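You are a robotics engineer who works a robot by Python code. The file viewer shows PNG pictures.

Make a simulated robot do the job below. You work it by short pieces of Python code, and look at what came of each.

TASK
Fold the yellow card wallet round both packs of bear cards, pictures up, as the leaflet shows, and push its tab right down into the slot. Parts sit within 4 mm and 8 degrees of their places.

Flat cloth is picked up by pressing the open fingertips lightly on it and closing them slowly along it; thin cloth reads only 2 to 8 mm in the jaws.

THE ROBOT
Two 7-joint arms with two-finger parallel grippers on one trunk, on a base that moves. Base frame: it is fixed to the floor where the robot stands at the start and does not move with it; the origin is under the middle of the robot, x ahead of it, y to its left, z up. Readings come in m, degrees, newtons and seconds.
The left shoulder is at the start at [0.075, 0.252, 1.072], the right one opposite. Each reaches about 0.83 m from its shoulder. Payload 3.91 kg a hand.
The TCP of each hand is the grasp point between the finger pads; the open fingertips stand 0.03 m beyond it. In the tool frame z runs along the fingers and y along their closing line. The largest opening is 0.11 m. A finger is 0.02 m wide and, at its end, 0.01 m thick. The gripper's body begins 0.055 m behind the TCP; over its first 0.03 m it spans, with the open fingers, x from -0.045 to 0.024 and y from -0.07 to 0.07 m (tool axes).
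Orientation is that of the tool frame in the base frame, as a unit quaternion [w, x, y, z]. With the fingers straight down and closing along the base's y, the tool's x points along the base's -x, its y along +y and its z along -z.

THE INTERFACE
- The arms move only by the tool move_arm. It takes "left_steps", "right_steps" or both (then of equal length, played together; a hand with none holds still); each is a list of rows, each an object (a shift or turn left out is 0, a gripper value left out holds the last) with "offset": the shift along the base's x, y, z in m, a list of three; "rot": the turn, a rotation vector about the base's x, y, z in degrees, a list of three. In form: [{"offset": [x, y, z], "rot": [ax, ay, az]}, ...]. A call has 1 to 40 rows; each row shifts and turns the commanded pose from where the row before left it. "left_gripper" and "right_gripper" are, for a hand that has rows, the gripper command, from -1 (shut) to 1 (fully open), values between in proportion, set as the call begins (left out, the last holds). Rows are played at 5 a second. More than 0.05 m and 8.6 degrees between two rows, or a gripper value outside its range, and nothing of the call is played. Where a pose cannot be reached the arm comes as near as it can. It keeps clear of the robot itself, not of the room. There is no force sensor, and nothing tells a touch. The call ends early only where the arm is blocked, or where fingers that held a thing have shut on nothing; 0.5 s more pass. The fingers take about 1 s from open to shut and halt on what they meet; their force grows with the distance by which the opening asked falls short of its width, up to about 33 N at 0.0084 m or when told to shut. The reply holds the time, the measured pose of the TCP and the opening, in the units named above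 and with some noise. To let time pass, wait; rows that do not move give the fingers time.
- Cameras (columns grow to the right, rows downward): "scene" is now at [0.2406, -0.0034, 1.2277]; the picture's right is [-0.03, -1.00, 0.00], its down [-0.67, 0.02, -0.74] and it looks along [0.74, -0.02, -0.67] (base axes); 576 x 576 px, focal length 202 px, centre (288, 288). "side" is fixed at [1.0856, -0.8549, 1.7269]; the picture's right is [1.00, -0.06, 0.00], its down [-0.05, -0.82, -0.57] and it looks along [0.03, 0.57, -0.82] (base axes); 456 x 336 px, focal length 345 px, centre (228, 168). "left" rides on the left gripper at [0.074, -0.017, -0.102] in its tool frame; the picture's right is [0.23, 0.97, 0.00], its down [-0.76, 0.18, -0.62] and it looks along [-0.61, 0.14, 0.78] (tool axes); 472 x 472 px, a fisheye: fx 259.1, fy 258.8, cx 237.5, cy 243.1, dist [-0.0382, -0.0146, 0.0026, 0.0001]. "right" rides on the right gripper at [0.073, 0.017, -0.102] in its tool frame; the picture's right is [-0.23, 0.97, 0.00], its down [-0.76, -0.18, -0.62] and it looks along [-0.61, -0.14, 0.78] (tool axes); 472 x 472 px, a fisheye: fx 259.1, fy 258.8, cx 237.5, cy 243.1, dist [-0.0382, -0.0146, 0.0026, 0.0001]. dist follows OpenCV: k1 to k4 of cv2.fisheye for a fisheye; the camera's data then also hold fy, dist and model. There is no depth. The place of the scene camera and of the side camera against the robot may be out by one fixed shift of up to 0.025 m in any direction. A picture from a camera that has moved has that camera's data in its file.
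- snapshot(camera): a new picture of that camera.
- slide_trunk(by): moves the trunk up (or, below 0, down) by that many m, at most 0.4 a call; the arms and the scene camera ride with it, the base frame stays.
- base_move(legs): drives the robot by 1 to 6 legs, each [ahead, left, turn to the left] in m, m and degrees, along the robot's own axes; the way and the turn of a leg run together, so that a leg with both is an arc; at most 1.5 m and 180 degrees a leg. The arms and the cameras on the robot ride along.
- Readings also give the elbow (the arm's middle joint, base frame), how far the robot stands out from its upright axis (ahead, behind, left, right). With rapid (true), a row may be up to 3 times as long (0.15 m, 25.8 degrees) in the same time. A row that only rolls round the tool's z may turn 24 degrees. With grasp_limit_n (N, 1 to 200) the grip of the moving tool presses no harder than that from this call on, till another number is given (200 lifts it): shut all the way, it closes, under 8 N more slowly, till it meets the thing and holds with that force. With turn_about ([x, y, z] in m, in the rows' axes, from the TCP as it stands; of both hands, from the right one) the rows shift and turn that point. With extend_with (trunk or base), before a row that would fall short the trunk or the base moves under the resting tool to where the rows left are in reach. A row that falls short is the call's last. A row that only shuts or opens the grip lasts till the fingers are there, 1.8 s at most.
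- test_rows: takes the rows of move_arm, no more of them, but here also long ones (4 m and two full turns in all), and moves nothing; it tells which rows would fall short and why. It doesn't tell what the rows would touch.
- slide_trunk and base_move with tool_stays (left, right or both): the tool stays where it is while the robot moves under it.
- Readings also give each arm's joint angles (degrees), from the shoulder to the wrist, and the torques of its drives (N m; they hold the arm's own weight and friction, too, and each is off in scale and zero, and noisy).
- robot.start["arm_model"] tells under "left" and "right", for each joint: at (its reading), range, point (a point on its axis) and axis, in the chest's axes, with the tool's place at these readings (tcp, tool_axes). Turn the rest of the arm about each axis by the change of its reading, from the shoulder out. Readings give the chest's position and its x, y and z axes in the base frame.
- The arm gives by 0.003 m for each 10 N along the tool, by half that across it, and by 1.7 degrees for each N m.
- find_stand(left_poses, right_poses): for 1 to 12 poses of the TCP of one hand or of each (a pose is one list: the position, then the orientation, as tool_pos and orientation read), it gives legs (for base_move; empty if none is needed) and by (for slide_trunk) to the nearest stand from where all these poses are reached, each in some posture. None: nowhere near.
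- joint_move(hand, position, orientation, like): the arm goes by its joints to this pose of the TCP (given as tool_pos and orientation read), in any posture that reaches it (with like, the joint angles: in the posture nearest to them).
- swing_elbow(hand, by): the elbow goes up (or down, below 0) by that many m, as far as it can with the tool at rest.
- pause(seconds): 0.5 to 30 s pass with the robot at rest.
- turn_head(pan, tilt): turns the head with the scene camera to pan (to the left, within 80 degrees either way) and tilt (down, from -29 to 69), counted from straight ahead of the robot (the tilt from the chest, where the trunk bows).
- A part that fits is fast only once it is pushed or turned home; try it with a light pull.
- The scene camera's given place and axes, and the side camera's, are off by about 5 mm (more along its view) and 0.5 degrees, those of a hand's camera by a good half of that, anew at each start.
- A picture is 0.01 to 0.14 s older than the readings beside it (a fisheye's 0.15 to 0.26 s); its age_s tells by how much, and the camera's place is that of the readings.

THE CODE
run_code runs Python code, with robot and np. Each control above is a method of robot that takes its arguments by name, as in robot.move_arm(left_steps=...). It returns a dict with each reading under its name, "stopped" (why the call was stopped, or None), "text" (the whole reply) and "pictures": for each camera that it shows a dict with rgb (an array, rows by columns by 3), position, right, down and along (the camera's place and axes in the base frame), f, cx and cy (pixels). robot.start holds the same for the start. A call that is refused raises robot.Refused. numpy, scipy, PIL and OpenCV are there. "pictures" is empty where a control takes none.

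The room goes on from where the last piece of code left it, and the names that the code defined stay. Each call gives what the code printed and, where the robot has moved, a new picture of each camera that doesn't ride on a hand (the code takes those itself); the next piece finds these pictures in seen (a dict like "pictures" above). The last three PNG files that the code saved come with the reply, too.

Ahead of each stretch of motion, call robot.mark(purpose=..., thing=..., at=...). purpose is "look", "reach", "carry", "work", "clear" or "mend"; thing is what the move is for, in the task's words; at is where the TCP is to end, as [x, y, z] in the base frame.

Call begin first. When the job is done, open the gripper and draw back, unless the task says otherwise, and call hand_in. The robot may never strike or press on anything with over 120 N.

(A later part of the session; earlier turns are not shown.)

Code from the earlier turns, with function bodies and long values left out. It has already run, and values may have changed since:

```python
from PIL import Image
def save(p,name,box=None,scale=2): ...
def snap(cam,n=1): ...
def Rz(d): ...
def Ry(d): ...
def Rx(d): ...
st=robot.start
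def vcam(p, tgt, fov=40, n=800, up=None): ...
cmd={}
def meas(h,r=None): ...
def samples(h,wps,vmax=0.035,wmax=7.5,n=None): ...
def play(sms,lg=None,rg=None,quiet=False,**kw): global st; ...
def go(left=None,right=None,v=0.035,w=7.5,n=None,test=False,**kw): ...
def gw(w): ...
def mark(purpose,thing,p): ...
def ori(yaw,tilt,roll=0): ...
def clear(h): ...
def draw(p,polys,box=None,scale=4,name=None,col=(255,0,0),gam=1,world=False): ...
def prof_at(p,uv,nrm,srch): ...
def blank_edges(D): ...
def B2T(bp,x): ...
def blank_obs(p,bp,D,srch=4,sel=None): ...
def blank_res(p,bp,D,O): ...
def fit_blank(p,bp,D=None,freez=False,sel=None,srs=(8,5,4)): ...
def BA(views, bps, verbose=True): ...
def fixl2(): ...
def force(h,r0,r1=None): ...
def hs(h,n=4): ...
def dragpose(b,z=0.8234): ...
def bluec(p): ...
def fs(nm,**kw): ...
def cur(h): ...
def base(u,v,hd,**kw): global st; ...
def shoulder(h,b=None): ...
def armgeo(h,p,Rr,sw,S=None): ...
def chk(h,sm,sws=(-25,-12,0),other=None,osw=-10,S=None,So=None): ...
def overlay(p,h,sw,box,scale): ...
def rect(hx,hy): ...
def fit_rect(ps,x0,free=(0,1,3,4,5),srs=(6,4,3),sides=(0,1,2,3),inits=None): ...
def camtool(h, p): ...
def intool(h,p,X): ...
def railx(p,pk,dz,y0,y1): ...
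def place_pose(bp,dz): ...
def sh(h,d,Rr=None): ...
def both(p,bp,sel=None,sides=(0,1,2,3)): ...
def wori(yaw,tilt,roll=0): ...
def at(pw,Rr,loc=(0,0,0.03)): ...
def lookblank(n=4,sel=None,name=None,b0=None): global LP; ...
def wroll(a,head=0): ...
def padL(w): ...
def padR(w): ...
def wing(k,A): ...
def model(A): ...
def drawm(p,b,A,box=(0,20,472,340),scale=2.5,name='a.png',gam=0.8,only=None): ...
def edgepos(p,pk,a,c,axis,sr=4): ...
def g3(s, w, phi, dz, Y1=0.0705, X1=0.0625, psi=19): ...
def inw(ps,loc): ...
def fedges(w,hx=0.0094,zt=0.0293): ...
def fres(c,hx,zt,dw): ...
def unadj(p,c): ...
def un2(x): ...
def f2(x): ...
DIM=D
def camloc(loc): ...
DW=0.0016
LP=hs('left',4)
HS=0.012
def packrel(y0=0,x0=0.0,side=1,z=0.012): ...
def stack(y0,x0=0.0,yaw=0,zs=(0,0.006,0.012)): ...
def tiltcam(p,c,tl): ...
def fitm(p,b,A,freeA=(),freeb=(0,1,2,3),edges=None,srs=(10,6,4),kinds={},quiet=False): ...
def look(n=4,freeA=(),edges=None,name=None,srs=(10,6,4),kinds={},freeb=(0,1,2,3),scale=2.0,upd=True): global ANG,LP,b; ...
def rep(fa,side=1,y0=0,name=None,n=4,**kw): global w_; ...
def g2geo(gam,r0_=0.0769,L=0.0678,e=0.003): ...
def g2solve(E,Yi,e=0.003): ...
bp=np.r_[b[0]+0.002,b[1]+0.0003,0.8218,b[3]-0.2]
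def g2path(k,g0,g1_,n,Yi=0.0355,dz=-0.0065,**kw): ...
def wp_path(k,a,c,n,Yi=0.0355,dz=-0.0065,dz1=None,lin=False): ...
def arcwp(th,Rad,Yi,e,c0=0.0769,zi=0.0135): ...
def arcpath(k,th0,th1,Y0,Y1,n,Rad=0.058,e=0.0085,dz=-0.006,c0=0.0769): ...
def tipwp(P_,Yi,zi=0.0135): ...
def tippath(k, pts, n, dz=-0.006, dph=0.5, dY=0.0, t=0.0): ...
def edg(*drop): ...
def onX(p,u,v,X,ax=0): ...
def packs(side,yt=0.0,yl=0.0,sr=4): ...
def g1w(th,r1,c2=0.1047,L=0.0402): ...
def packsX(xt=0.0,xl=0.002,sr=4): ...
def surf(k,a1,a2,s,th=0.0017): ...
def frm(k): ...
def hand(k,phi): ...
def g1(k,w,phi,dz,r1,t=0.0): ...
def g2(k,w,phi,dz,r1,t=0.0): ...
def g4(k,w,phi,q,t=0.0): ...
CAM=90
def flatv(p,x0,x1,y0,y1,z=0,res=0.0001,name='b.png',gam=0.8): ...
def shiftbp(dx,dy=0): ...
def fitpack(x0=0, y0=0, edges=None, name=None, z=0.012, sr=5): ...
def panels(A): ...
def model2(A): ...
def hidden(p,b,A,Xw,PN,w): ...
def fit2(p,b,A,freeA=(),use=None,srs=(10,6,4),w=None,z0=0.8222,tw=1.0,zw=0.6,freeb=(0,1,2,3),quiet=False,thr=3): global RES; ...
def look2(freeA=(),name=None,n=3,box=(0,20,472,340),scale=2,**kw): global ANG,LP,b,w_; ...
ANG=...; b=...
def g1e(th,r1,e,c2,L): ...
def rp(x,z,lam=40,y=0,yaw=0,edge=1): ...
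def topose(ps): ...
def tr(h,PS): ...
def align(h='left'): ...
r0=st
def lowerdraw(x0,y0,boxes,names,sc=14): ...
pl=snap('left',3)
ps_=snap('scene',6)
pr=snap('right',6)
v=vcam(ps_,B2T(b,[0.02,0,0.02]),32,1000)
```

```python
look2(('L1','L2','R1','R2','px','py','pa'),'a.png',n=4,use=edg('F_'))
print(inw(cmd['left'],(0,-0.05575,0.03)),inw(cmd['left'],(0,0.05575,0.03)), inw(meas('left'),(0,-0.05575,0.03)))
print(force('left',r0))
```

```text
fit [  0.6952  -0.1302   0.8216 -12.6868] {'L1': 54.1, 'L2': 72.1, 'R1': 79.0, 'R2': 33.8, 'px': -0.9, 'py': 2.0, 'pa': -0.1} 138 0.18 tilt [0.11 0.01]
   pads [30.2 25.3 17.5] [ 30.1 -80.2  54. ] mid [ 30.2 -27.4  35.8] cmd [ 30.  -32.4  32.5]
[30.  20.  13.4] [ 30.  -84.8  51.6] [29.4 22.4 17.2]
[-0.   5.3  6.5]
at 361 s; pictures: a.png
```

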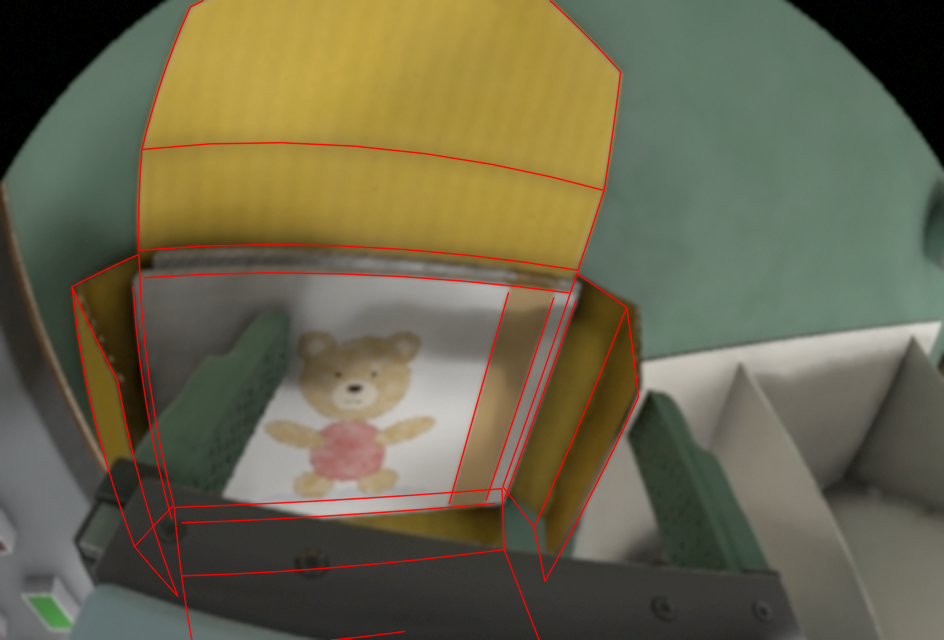

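```python
ANG.update(R1=58,R2=62); shiftbp(-0.0008,-0.0029)
P1=[g2('R',0.1115,13,-0.005,-0.0232,0.0308),g2('R',0.1115,5.5,-0.007,-0.0235,0.0308)]
P2,w2=tippath('R',[(87.5,24,-23.5),(70,23.5,-23.5)],8,dz=-0.007,dph=0.5,t=0.0308)
print(w2,[inw(p,(0,0.05575,0.03)) for p in P1],inw(P2[-1],(0,w2/2,0.03)))
mark('work','right side wall of the card wallet',P2[-1][0])
go(left=P1,n=5,quiet=True)
print(force('left',r0),inw(meas('left'),(0,-0.05575,0.03)),inw(meas('left'),(0,0.05575,0.03)))
ANG.update(R1=74,R2=62)
look2(('R1','R2','px','py','pa'),'a.png',n=3,use=edg('F_'))
```

```text
0.09393579216446606 [array([ 30.8, -85.4,  34.3]), array([ 30.8, -87.5,  16.6])] [ 30.8 -69.9  15.9]
[ 0.8  2.5 15.7] [29.5 23.  14.5] [ 29.2 -88.1  23.7]
fit [  0.6965  -0.1259   0.8216 -12.7467] {'R1': 61.2, 'R2': 81.6, 'px': 1.4, 'py': -1.9, 'pa': 0.1} 120 0.14 tilt [0.14 0.05]
   pads [30.  20.3 15.1] [ 29.6 -91.1  24. ] mid [ 29.8 -35.4  19.5] cmd [ 30.8 -32.   11.3]
at 362 s; pictures: scene, side, a.png
```

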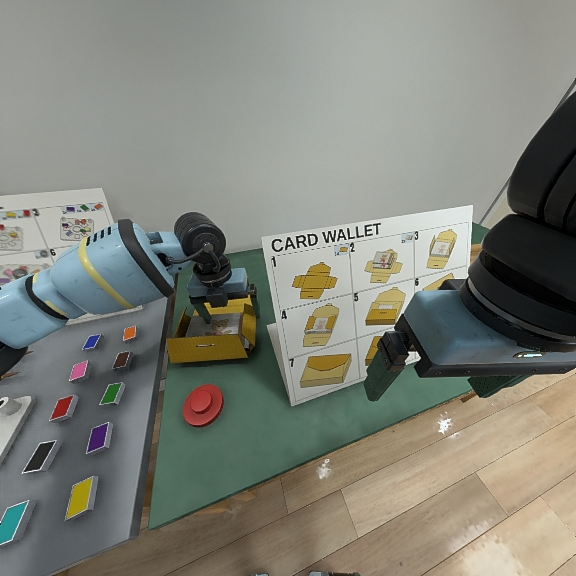

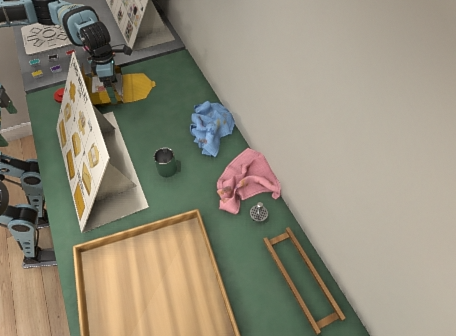

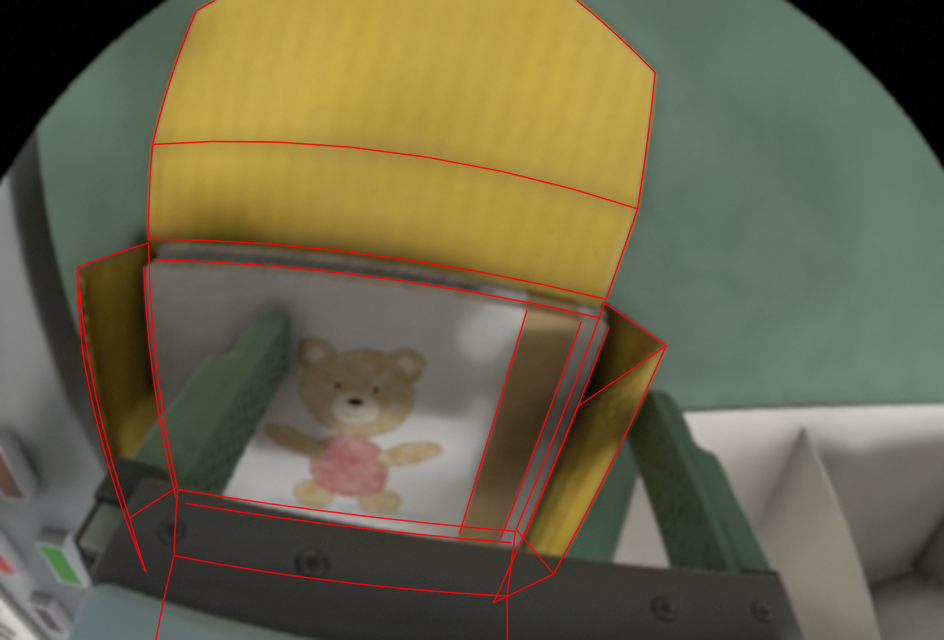

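```python
LPx=hs('left',6); draw(LPx,[],(240,130,380,320),6,'a.png',gam=0.7)
ps_=snap('scene',6); v=vcam(ps_,B2T(b,[0.0,-0.07,0.02]),18,900); save(v,'b.png',None,1)
pr=snap('right',6); v=vcam(pr,B2T(b,[-0.02,-0.03,0.02]),36,900); save(v,'c.png',None,1)
print(force('left',r0))
```

```text
[ 0.8  2.5 15.7]
at 362 s; pictures: a.png, b.png, c.png
```

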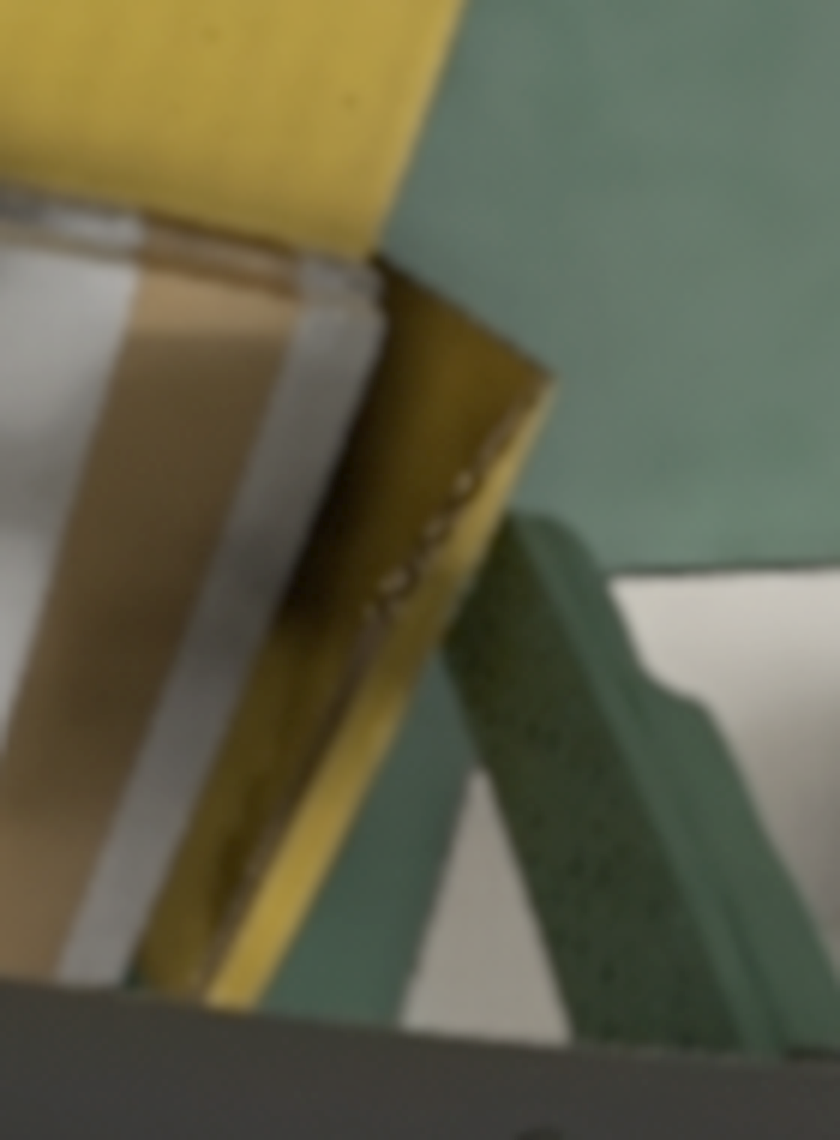

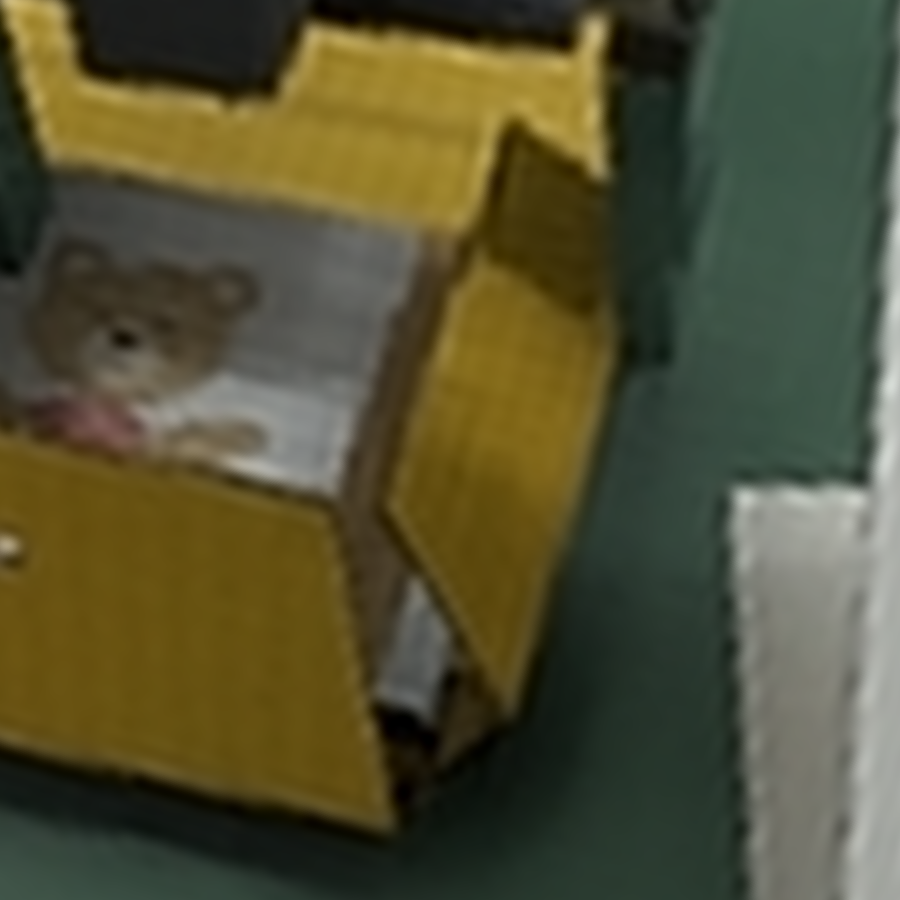

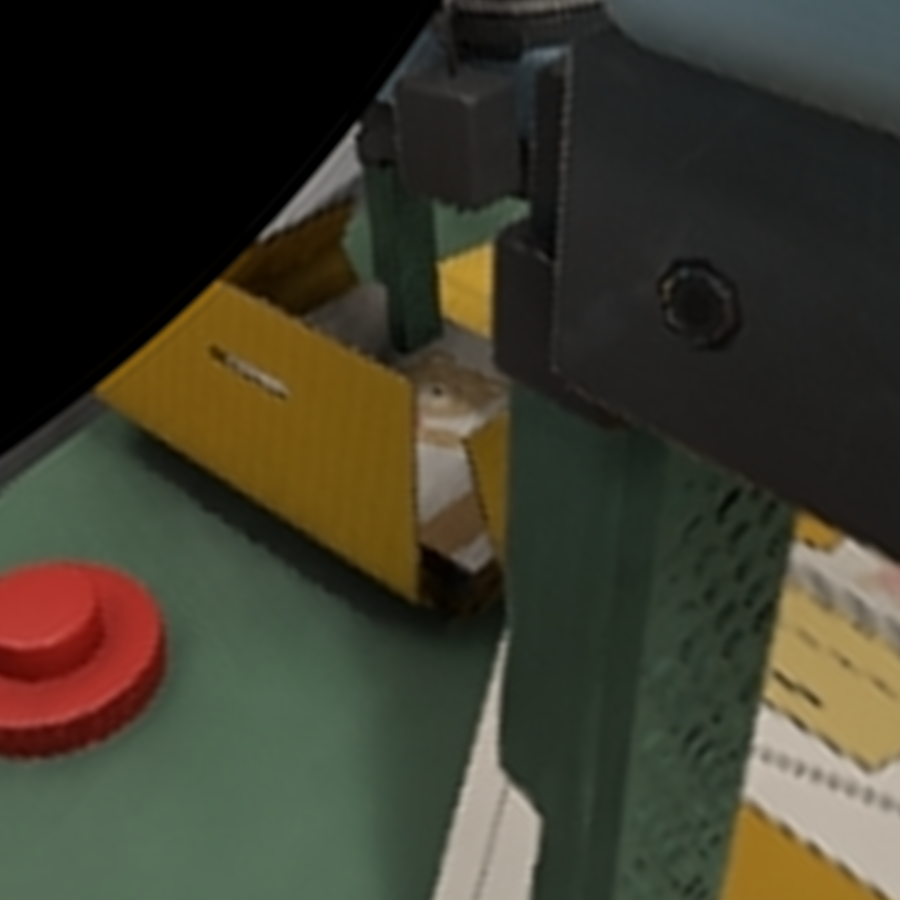

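```python
shiftbp(-0.00045,0.00285)
P2,w2=tippath('R',[(90.5,24,-20.6),(76,23.5,-20.8),(70.5,23.5,-23.5)],9,dz=-0.009,dph=1.0,t=0.0305)
print(w2)
play({'left':P2},lg=gw(w2-0.0045),grasp_limit_n=7.9,quiet=True)
w_=st['left_gripper_width']+DW
print(w_,force('left',r0),inw(meas('left'),(0,-w_/2,0.03)),inw(meas('left'),(0,w_/2,0.03)))
ANG.update(R1=102,R2=62)
look2(('R1','R2','px','py','pa'),'a.png',n=3,use=edg('F_','P_r','P_d'))
```

```text
0.09443392411586612
0.0941 [ 1.2  0.4 21.1] [30.4 20.8 13.6] [ 29.9 -72.6  24.8]
fit [  0.6965  -0.1271   0.8222 -12.6386] {'R1': 100.4, 'R2': 62.0, 'px': 1.2, 'py': -0.2, 'pa': -0.0} 99 0.17 tilt [0.23 0.1 ]
   pads [30.  21.2 15.5] [ 29.3 -72.2  26.5] mid [ 29.6 -25.5  21. ] cmd [ 30.5 -23.4   9.5]
at 365 s; pictures: scene, side, a.png
```

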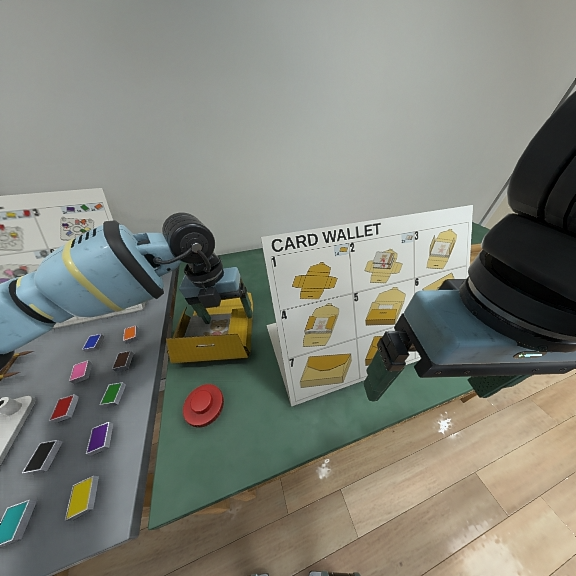

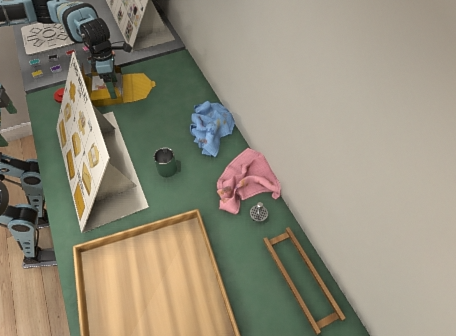

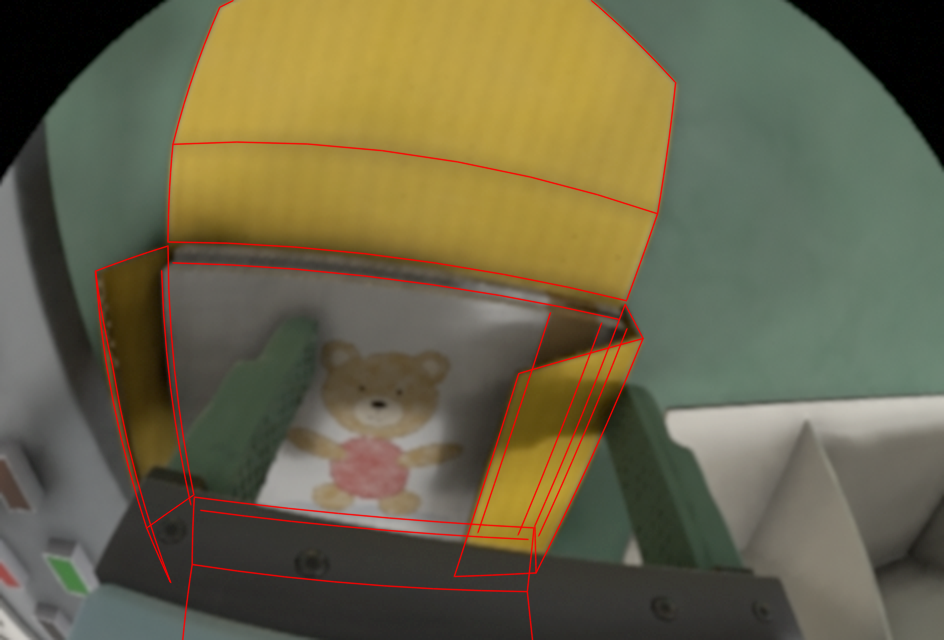

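```python
look2(('R1','R2','px','py','pa'),None,n=8,use=edg('F_','P_r','P_d'))
lowerdraw(0.0015,-0.0015,[(74,132,110,162),(266,152,326,190)][:1]+[(266,152,326,182)],'b.png',12)
```

```text
fit [  0.6961  -0.1266   0.8215 -12.6164] {'R1': 102.4, 'R2': 61.9, 'px': 1.3, 'py': 0.4, 'pa': 0.1} 96 0.15 tilt [0.35 0.18]
   pads [30.  22.  15.6] [ 29.3 -71.5  26. ] mid [ 29.6 -24.8  20.8] cmd [ 30.5 -23.4   9.5]
at 365 s; pictures: b.png
```

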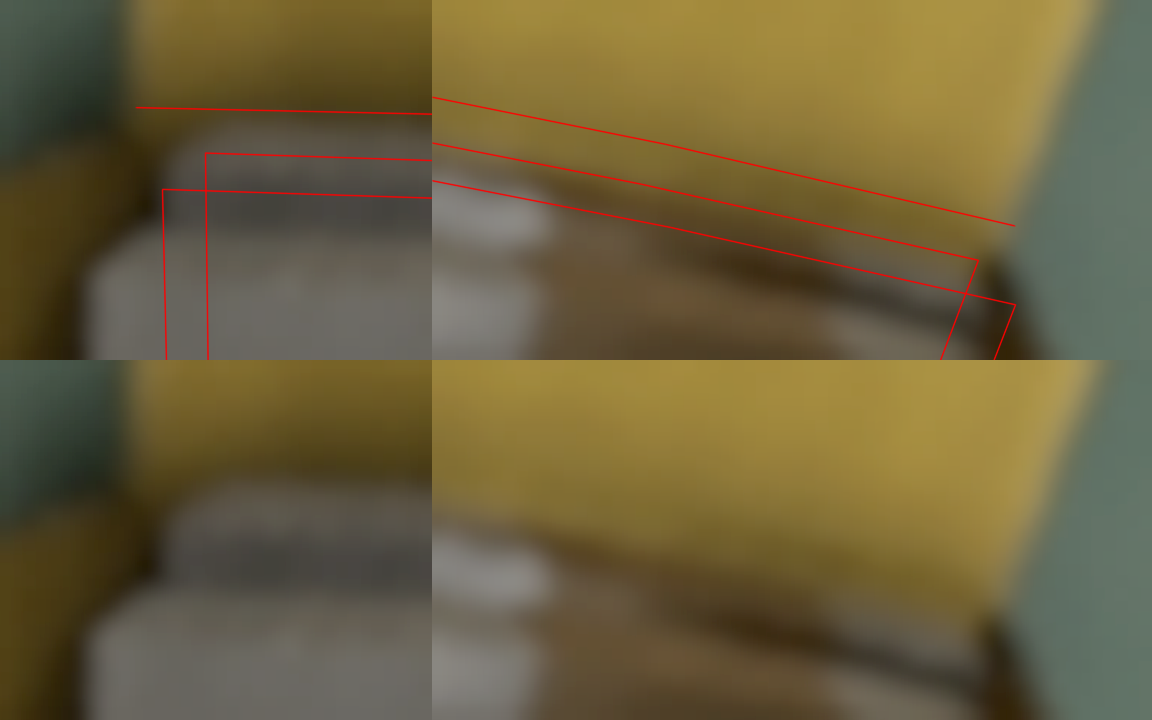

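```python
shiftbp(0.0005,-0.0007)
P2,w2=tippath('R',[(72,27,-23.5),(69.5,30.5,-22.5),(62,32.5,-22),(52,30.5,-22)],9,dz=-0.006,dph=0.0,t=0.030)
print(w2)
mark('work','right side flap of the card wallet',P2[-1][0])
play({'left':P2},lg=gw(w2-DW),grasp_limit_n=7.0,quiet=True)
w_=st['left_gripper_width']+DW
print(w_,force('left',r0),inw(meas('left'),(0,-w_/2,0.03)),inw(meas('left'),(0,w_/2,0.03)))
ANG.update(R1=90,R2=87)
look2(('R1','R2','L1','L2','px','py','pa'),'a.png',n=3,use=edg('F_','P_r','P_d'))
```

```text
0.075507324994661
0.0757 [-0.1 -0.1 13.7] [29.9 20.1 14.5] [ 29.5 -54.2  29. ]
fit [  0.6973  -0.1279   0.8218 -12.7469] {'R1': 97.9, 'R2': 76.8, 'L1': 55.9, 'L2': 69.8, 'px': -0.7, 'py': -0.7, 'pa': -1.8} 97 0.22 tilt [ 0.25 -0.18]
   pads [29.5 20.6 15.6] [ 29.2 -53.7  29.8] mid [ 29.3 -16.5  22.7] cmd [ 30.  -15.   15.5]
at 367 s; pictures: scene, side, a.png
```

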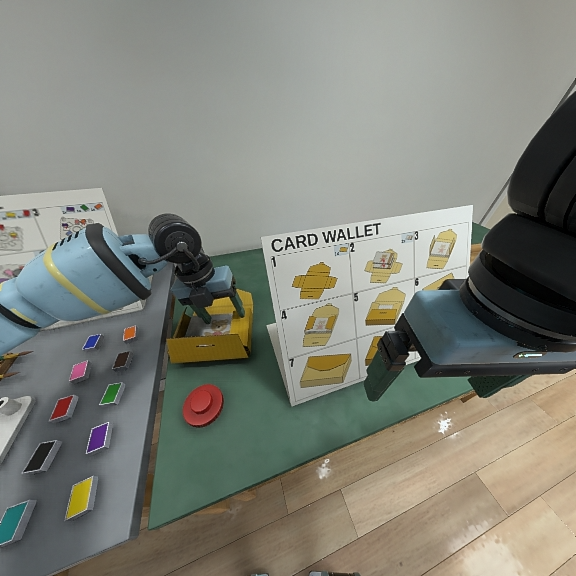

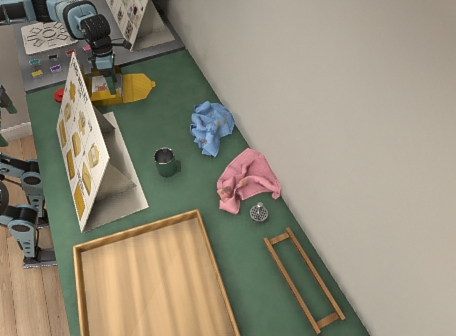

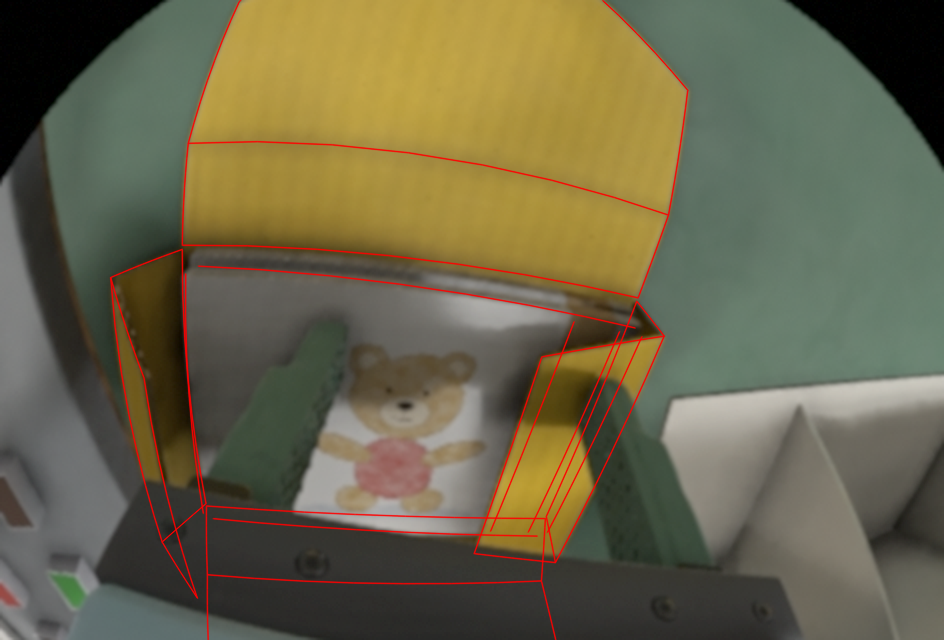

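```python
def lp(X,Y,z,lean,phi,ly,lx=-0.01): return at([X,Y,z],Rz(bp[3])@Rx(-phi)@Ry(lean)@ori(0,0),(lx,ly,0.03))
WF=0.1115
A1=[lp(0.040,-0.053,0.031,1,6,0.0378),lp(0.042,-0.044,0.035,6,-12,0.0378)]
A2=[lp(0.043,-0.040,0.0345,8,-14,WF/2),lp(0.043,-0.036,0.034,9,-13.5,WF/2)]
A3=[lp(0.044,-0.038,0.0325,10,-10,WF/2),lp(0.044,-0.050,0.031,11,-6,WF/2),lp(0.044,-0.0557,0.030,11,0,WF/2)]
for p in A1: print(inw(p,(-.01,-0.0378,0.03)),inw(p,(-.01,0.0478,0.03)))
for p in A2+A3: print(inw(p,(-.01,-WF/2,0.03)),inw(p,(-.01,WF/2+0.01,0.03)))
print(tr('left',A1+A2+A3)); chk('left',A1+A2+A3)
```

```text
[40.  22.2 23.1] [ 40.  -62.9  32. ]
[42.  29.9 50.7] [ 42.  -53.8  32.9]
[43.  68.2 61.5] [ 43.  -49.7  32.1]
[43.  72.4 60. ] [ 43.  -45.7  31.7]
[44.  71.8 51.9] [ 44.  -47.8  30.8]
[44.  60.9 42.7] [ 44.  -59.9  30. ]
[44.  55.8 30. ] [ 44.  -65.7  30. ]
every row is in reach
sw -25 leaf 0.060 (row 1 pt 25) other arm 0.242 (row 1) ext 0.570
sw -12 leaf 0.060 (row 1 pt 25) other arm 0.242 (row 1) ext 0.570
sw 0 leaf 0.060 (row 1 pt 25) other arm 0.242 (row 1) ext 0.570
at 367 s; pictures: scene, side
```

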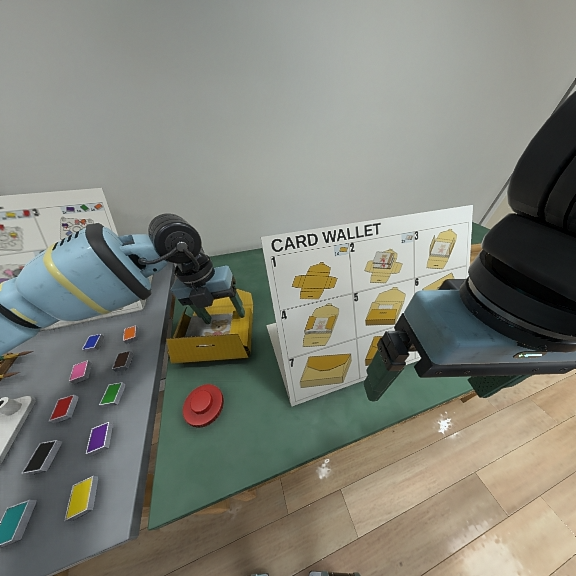

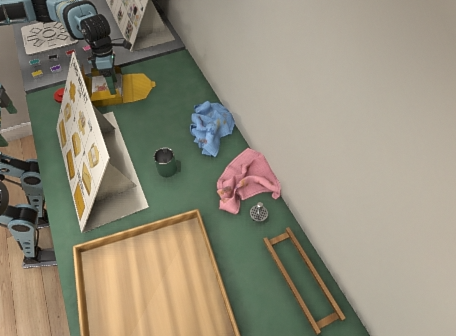

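```python
mark('reach','left side flap of the card wallet',A2[-1][0])
go(left=A1,n=6,quiet=True)
go(left=A2,n=3,lg=1,grasp_limit_n=7.0,quiet=True)
w_=st['left_gripper_width']+DW
print(w_,force('left',r0),inw(meas('left'),(0,-w_/2,0.03)),inw(meas('left'),(0,w_/2,0.03)))
ANG.update(R1=94,R2=80)
look2(('R1','R2','L1','L2'),'a.png',n=3,use=edg('F_','P_'))
```

```text
0.11170000000000001 [ 0.6 -1.6 -0.5] [50.9 74.1 58.7] [ 50.6 -34.5  32.3]
fit [  0.6981  -0.1295   0.8232 -10.7418] {'R1': 93.1, 'R2': 83.4, 'L1': 56.2, 'L2': 65.5} 86 0.15 tilt [-0.13 -0.6 ]
   pads [51.1 73.5 58.7] [ 47.2 -35.   32.7] mid [49.1 19.3 45.7] cmd [52.9 18.6 45.5]
at 369 s; pictures: scene, side, a.png
```

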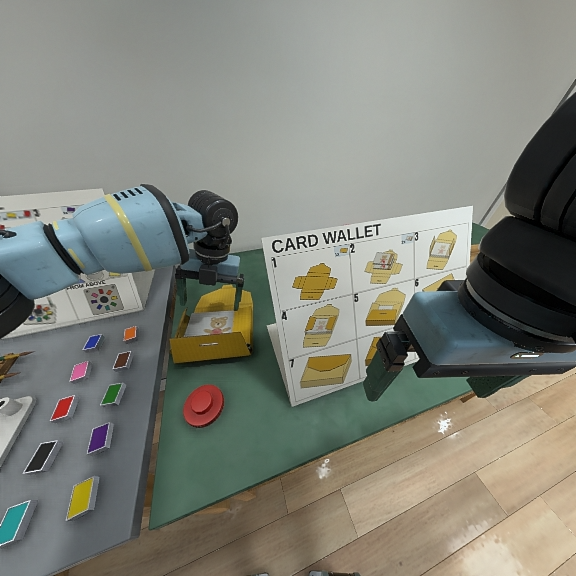

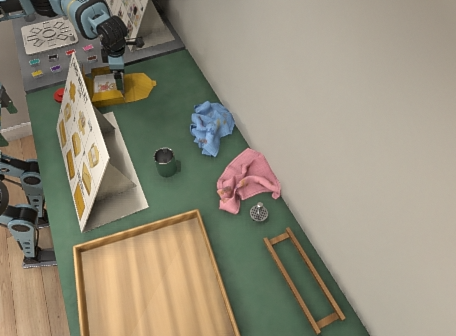

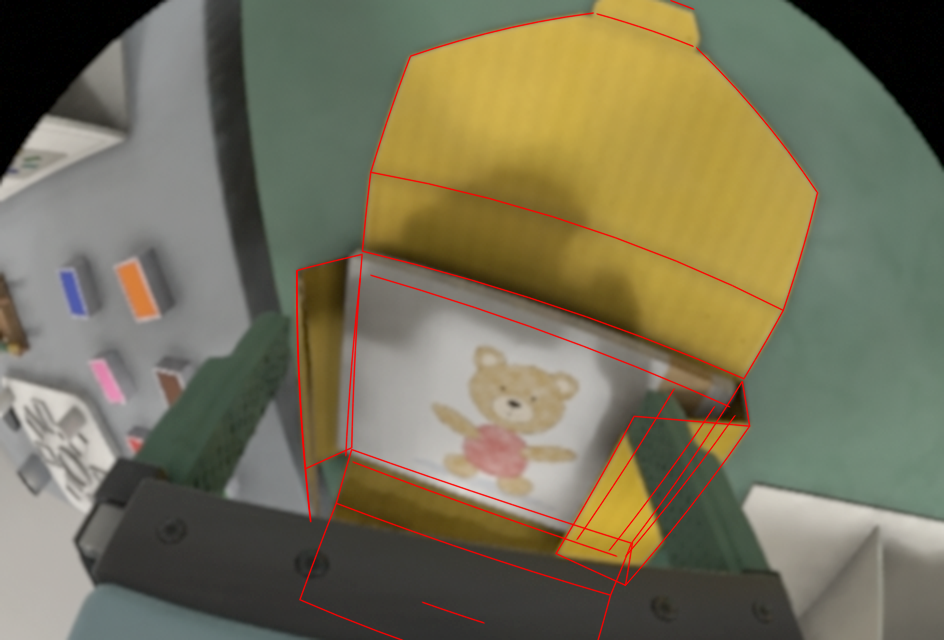

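```python
def lp(X,Y,z,lean,phi,ly,lx=0.01): return at([X,Y,z],Rz(bp[3])@Rx(-phi)@Ry(lean)@ori(0,0),(lx,ly,0.03))
def sync(h='left'):
    bp[3]=b[3]-0.05; d=(camloc((0,0,0.03))-inw(meas(h),(0,0,0.03)))/1000; shiftbp(-d[0],-d[1]); print('   bp',bp)
sync()
A3=[lp(0.050,-0.037,0.0335,9,-13,WF/2),lp(0.045,-0.039,0.0325,9,-10,WF/2),lp(0.045,-0.050,0.031,8,-6,WF/2),lp(0.045,-0.0557,0.0305,8,0,WF/2)]
for p in A3: print(inw(p,(0,-WF/2,0.03)),inw(p,(0,WF/2+0.01,0.03)))
mark('work','left side flap of the card wallet',A3[-1][0])
go(left=A3,n=9,quiet=True)
w_=st['left_gripper_width']+DW
print(w_,force('left',r0),inw(meas('left'),(0,-w_/2,0.03)),inw(meas('left'),(0,w_/2,0.03)))
ANG.update(R1=84,R2=92,L1=82,L2=94)
look2(('R1','R2','L1','L2'),'a.png',n=3,use=edg('F_','P_'),srs=(14,10,6,4))
```

```text
bp [  0.6985  -0.1302   0.8218 -10.7918]
[40.1 71.3 60.1] [ 40.1 -47.1  32.8]
[35.1 70.5 53.4] [ 35.1 -49.1  32.3]
[35.1 60.7 44. ] [ 35.1 -60.1  31.3]
[35.1 55.8 31.9] [ 35.1 -65.7  31.9]
0.11170000000000001 [-0.4  0.2  1.3] [33.4 57.3 32.5] [ 33.3 -54.4  32. ]
fit [  0.6986  -0.1313   0.8212 -11.0307] {'R1': 76.9, 'R2': 95.8, 'L1': 71.8, 'L2': 97.0} 82 0.18 tilt [ 0.26 -0.32]
   pads [32.4 58.6 33.3] [ 32.7 -53.1  32.4] mid [32.6  2.7 32.8] cmd [35.1  0.  31.9]
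at 371 s; pictures: scene, side, a.png
```

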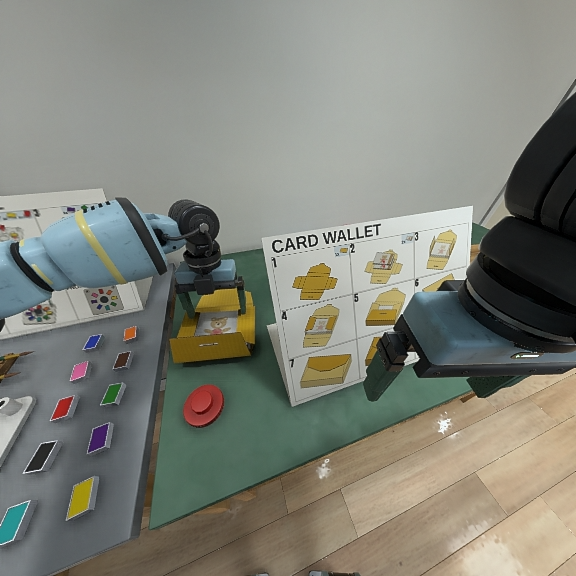

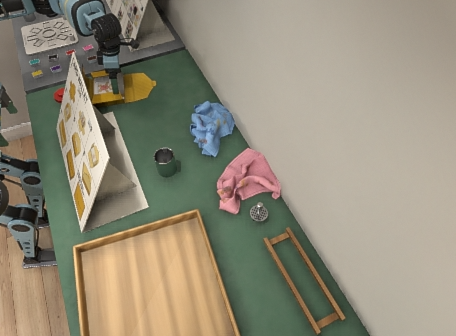

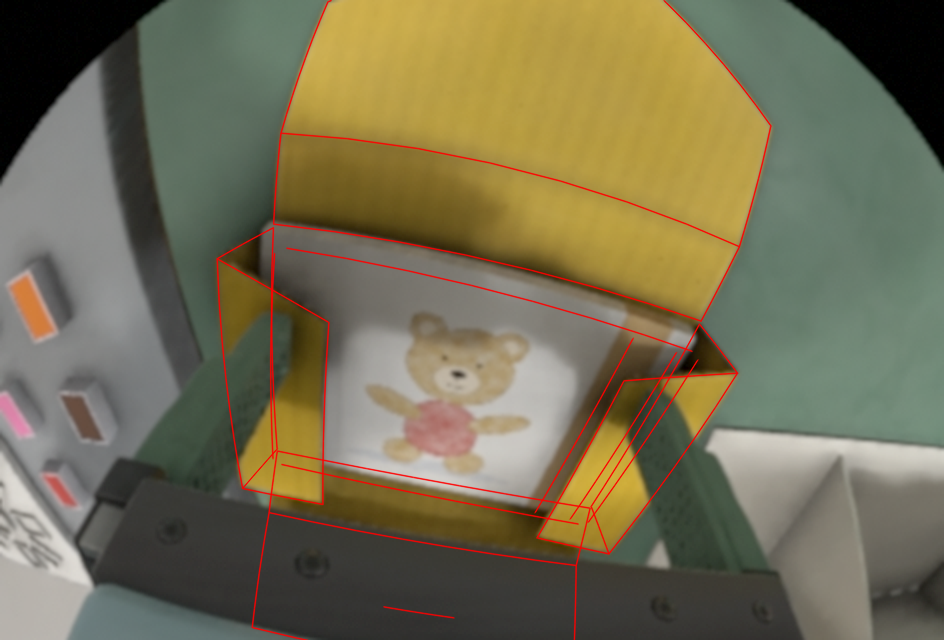

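```python
ANG.update(px=0.007,py=0.001,pa=0)
look2(('R1','R2','L1','L2','px','py','pa'),'a.png',n=6,use=edg('F_','B_c1'),box=(90,110,390,320),scale=4)
draw(LP,[],(90,110,390,320),4,'b.png',gam=0.7)
```

```text
fit [  0.6988  -0.1312   0.8225 -11.1362] {'R1': 78.5, 'R2': 93.9, 'L1': 72.9, 'L2': 95.3, 'px': 8.2, 'py': 5.2, 'pa': -2.0} 124 0.22 tilt [ 0.29 -1.09]
   pads [31.7 58.6 32.2] [ 32.2 -53.1  31.6] mid [32.   2.8 31.9] cmd [35.1  0.  31.9]
at 371 s; pictures: a.png, b.png
```

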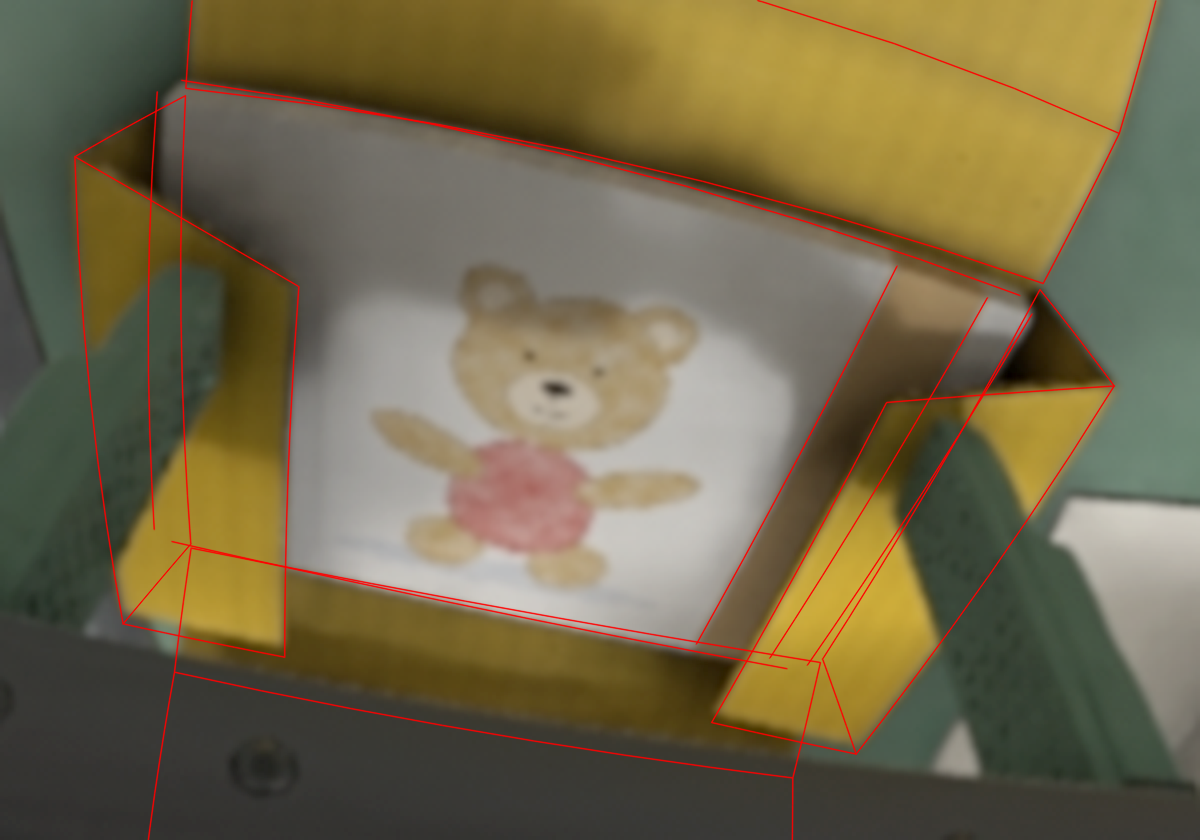

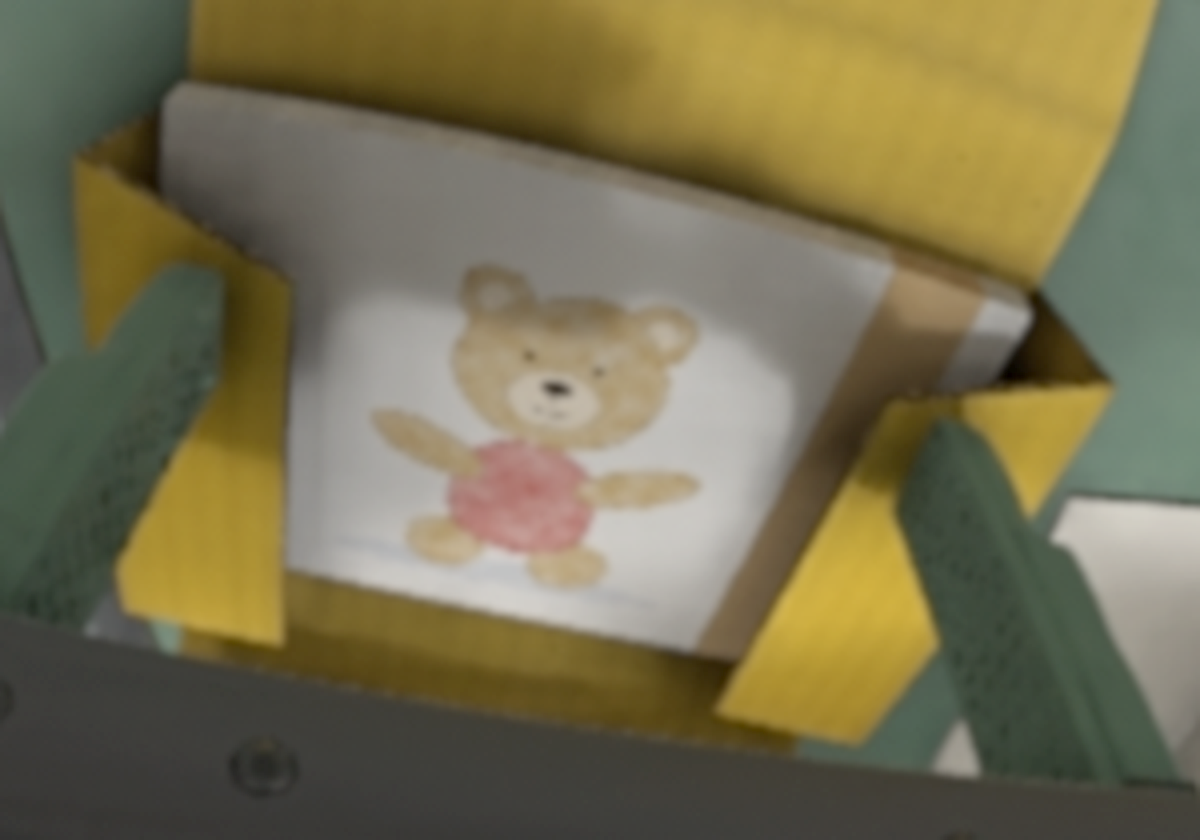

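```python
bp[3]=b[3]; align()
P=[lp(0.044,0.0015,0.028,8,0,0),lp(0.043,-0.001,0.0265,8,0,0)]
mark('work','both side flaps of the card wallet',P[-1][0])
go(left=P,n=8,lg=gw(0.086-DW),grasp_limit_n=7.0,quiet=True)
w_=st['left_gripper_width']+DW
print(w_,force('left',r0))
ANG.update(R1=96,R2=90,L1=94,L2=92,py=0.002)
look2(('R1','R2','L1','L2','px','py','pa'),'a.png',n=4,use=edg('F_','B_c1'),box=(90,110,390,320),scale=4,srs=(14,10,6,4))
```

```text
shift [-3.1  2.5  0. ]
0.0873 [0.2 0.6 1.6]
fit [  0.6983  -0.1317   0.8248 -11.0543] {'R1': 88.3, 'R2': 92.5, 'L1': 84.5, 'L2': 96.8, 'px': 8.6, 'py': 3.4, 'pa': -1.1} 105 0.23 tilt [ 0.38 -1.47]
   pads [33.8 42.5 27.6] [ 34.  -44.8  27.4] mid [33.9 -1.2 27.5] cmd [33.1 -1.  27.9]
at 375 s; pictures: scene, side, a.png
```

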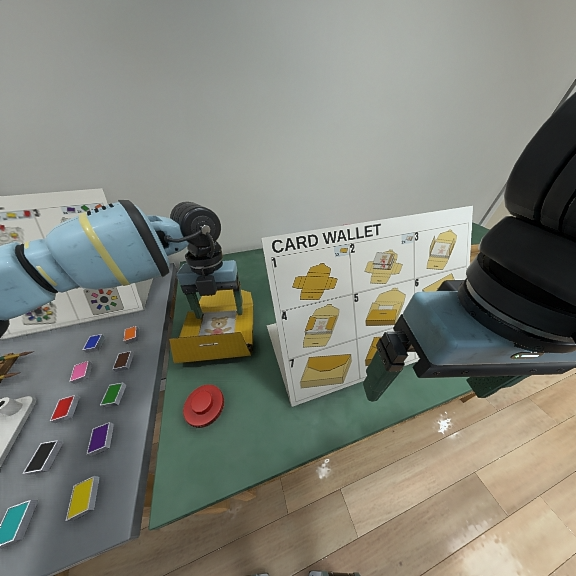

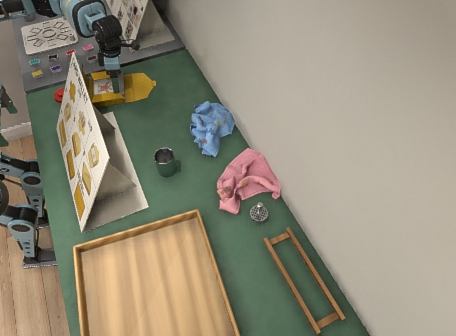

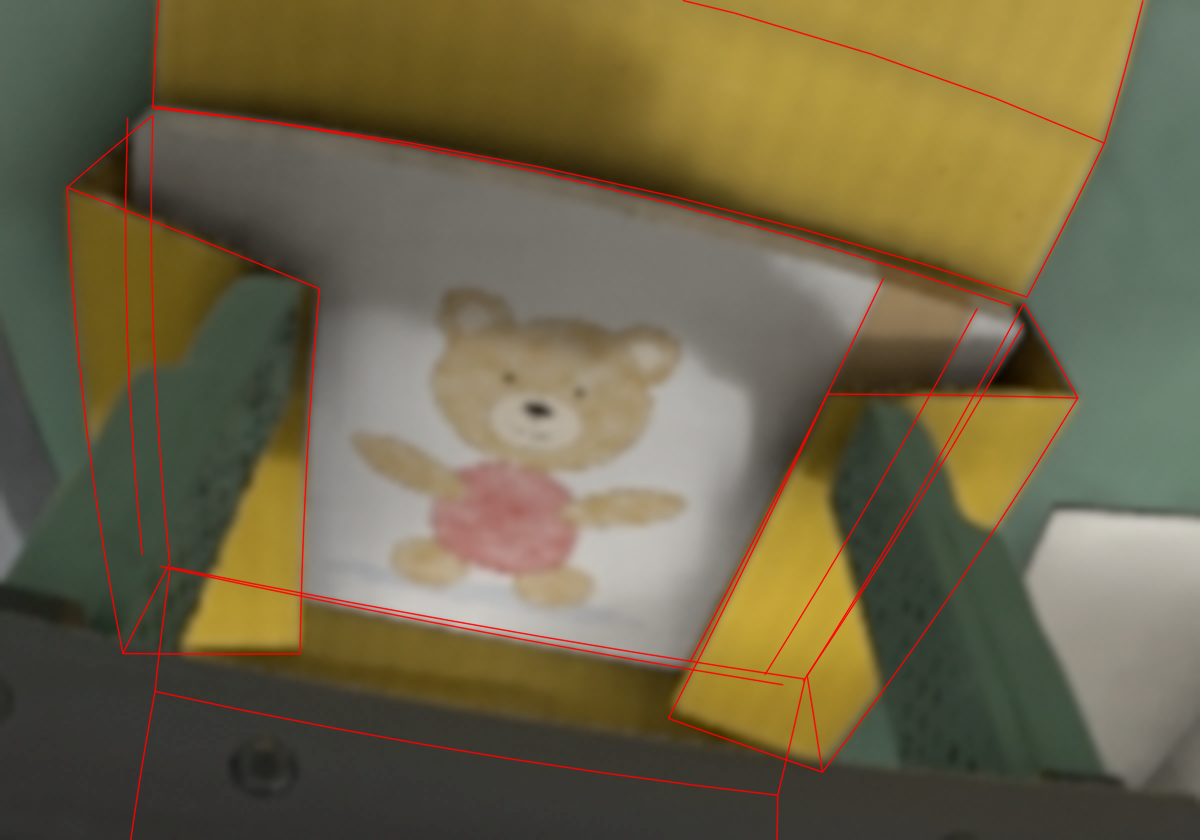

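```python
b[2]=0.822
look2(('R1','R2','L1','L2','px','py','pa'),None,n=4,use=edg('F_','B_c1','P_b'))
def rv(x,z,y=0.0,lam=35,yaw=0,roll=90,w=0.030):
    Rr=wori(yaw,lam,roll); s=np.sign(Rr[2,1]); return at([x,y,z],Rr,(0,s*w/2,0.03))
for roll,y in((90,0.03),(270,-0.012),(90,-0.012),(270,0.03)):
    Rr=wori(0,35,roll); print('roll',roll,'y',y,'cam side',np.sign(Rr[1,0]))
    PS=[(np.array([0.47,-0.22,1.01]),wori(0,24,180+(roll-180)*0.6)),rv(-0.105,0.11,y,35,0,roll),rv(-0.081,0.060,y,35,0,roll),rv(-0.062,0.046,y,35,0,roll),rv(-0.034,0.026,y,35,0,roll)]
    print(tr('right',PS)); chk('right',samples('right',PS,n=24))
clear('right'); clear('left')
```

```text
fit [  0.6979  -0.1318   0.8223 -10.9316] {'R1': 85.7, 'R2': 96.7, 'L1': 82.6, 'L2': 100.2, 'px': 4.1, 'py': 3.1, 'pa': -1.4} 90 0.15 tilt [ 0.05 -0.01]
   pads [35.  42.6 29.2] [ 35.  -44.7  29.1] mid [35.  -1.  29.1] cmd [33.1 -1.  27.9]
roll 90 y 0.03 cam side -1.0
right : row 2 (row 2: the arm would meet the robot's body; short by 0.025 m and 5.0 degrees; another posture of the arm reaches the last pose
sw -25 leaf 0.045 (row 23 pt 12) other arm 0.015 (row 18) ext 0.519
sw -12 leaf 0.049 (row 23 pt 18) other arm 0.015 (row 18) ext 0.519
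sw 0 leaf 0.050 (row 23 pt 29) other arm 0.015 (row 18) ext 0.519
roll 270 y -0.012 cam side 1.0
every row is in reach
sw -25 leaf 0.038 (row 23 pt 19) other arm 0.023 (row 23) ext 0.488
sw -12 leaf 0.041 (row 23 pt 19) other arm 0.023 (row 23) ext 0.488
sw 0 leaf 0.046 (row 23 pt 19) other arm 0.023 (row 23) ext 0.488
roll 90 y -0.012 cam side -1.0
every row is in reach
sw -25 leaf 0.010 (row 23 pt 29) other arm 0.028 (row 23) ext 0.488
sw -12 leaf 0.010 (row 23 pt 29) other arm 0.028 (row 23) ext 0.488
sw 0 leaf 0.010 (row 23 pt 29) other arm 0.028 (row 23) ext 0.488
roll 270 y 0.03 cam side 1.0
right : row 2 (row 2: the arm would meet the robot's body; short by 0.013 m and 3.0 degrees; another posture of the arm reaches the last pose
sw -25 leaf 0.045 (row 23 pt 12) other arm -0.004 (row 18) ext 0.519
sw -12 leaf 0.049 (row 23 pt 18) other arm -0.004 (row 18) ext 0.519
sw 0 leaf 0.054 (row 23 pt 19) other arm -0.004 (row 18) ext 0.519
right leaflet dist [0.237, 0.229, 0.229, 0.167] swivel -20.1 ext 0.305
left leaflet dist [0.366, 0.292, 0.154, 0.154] swivel -2.5 ext 0.539
at 375 s; pictures: scene, side
```

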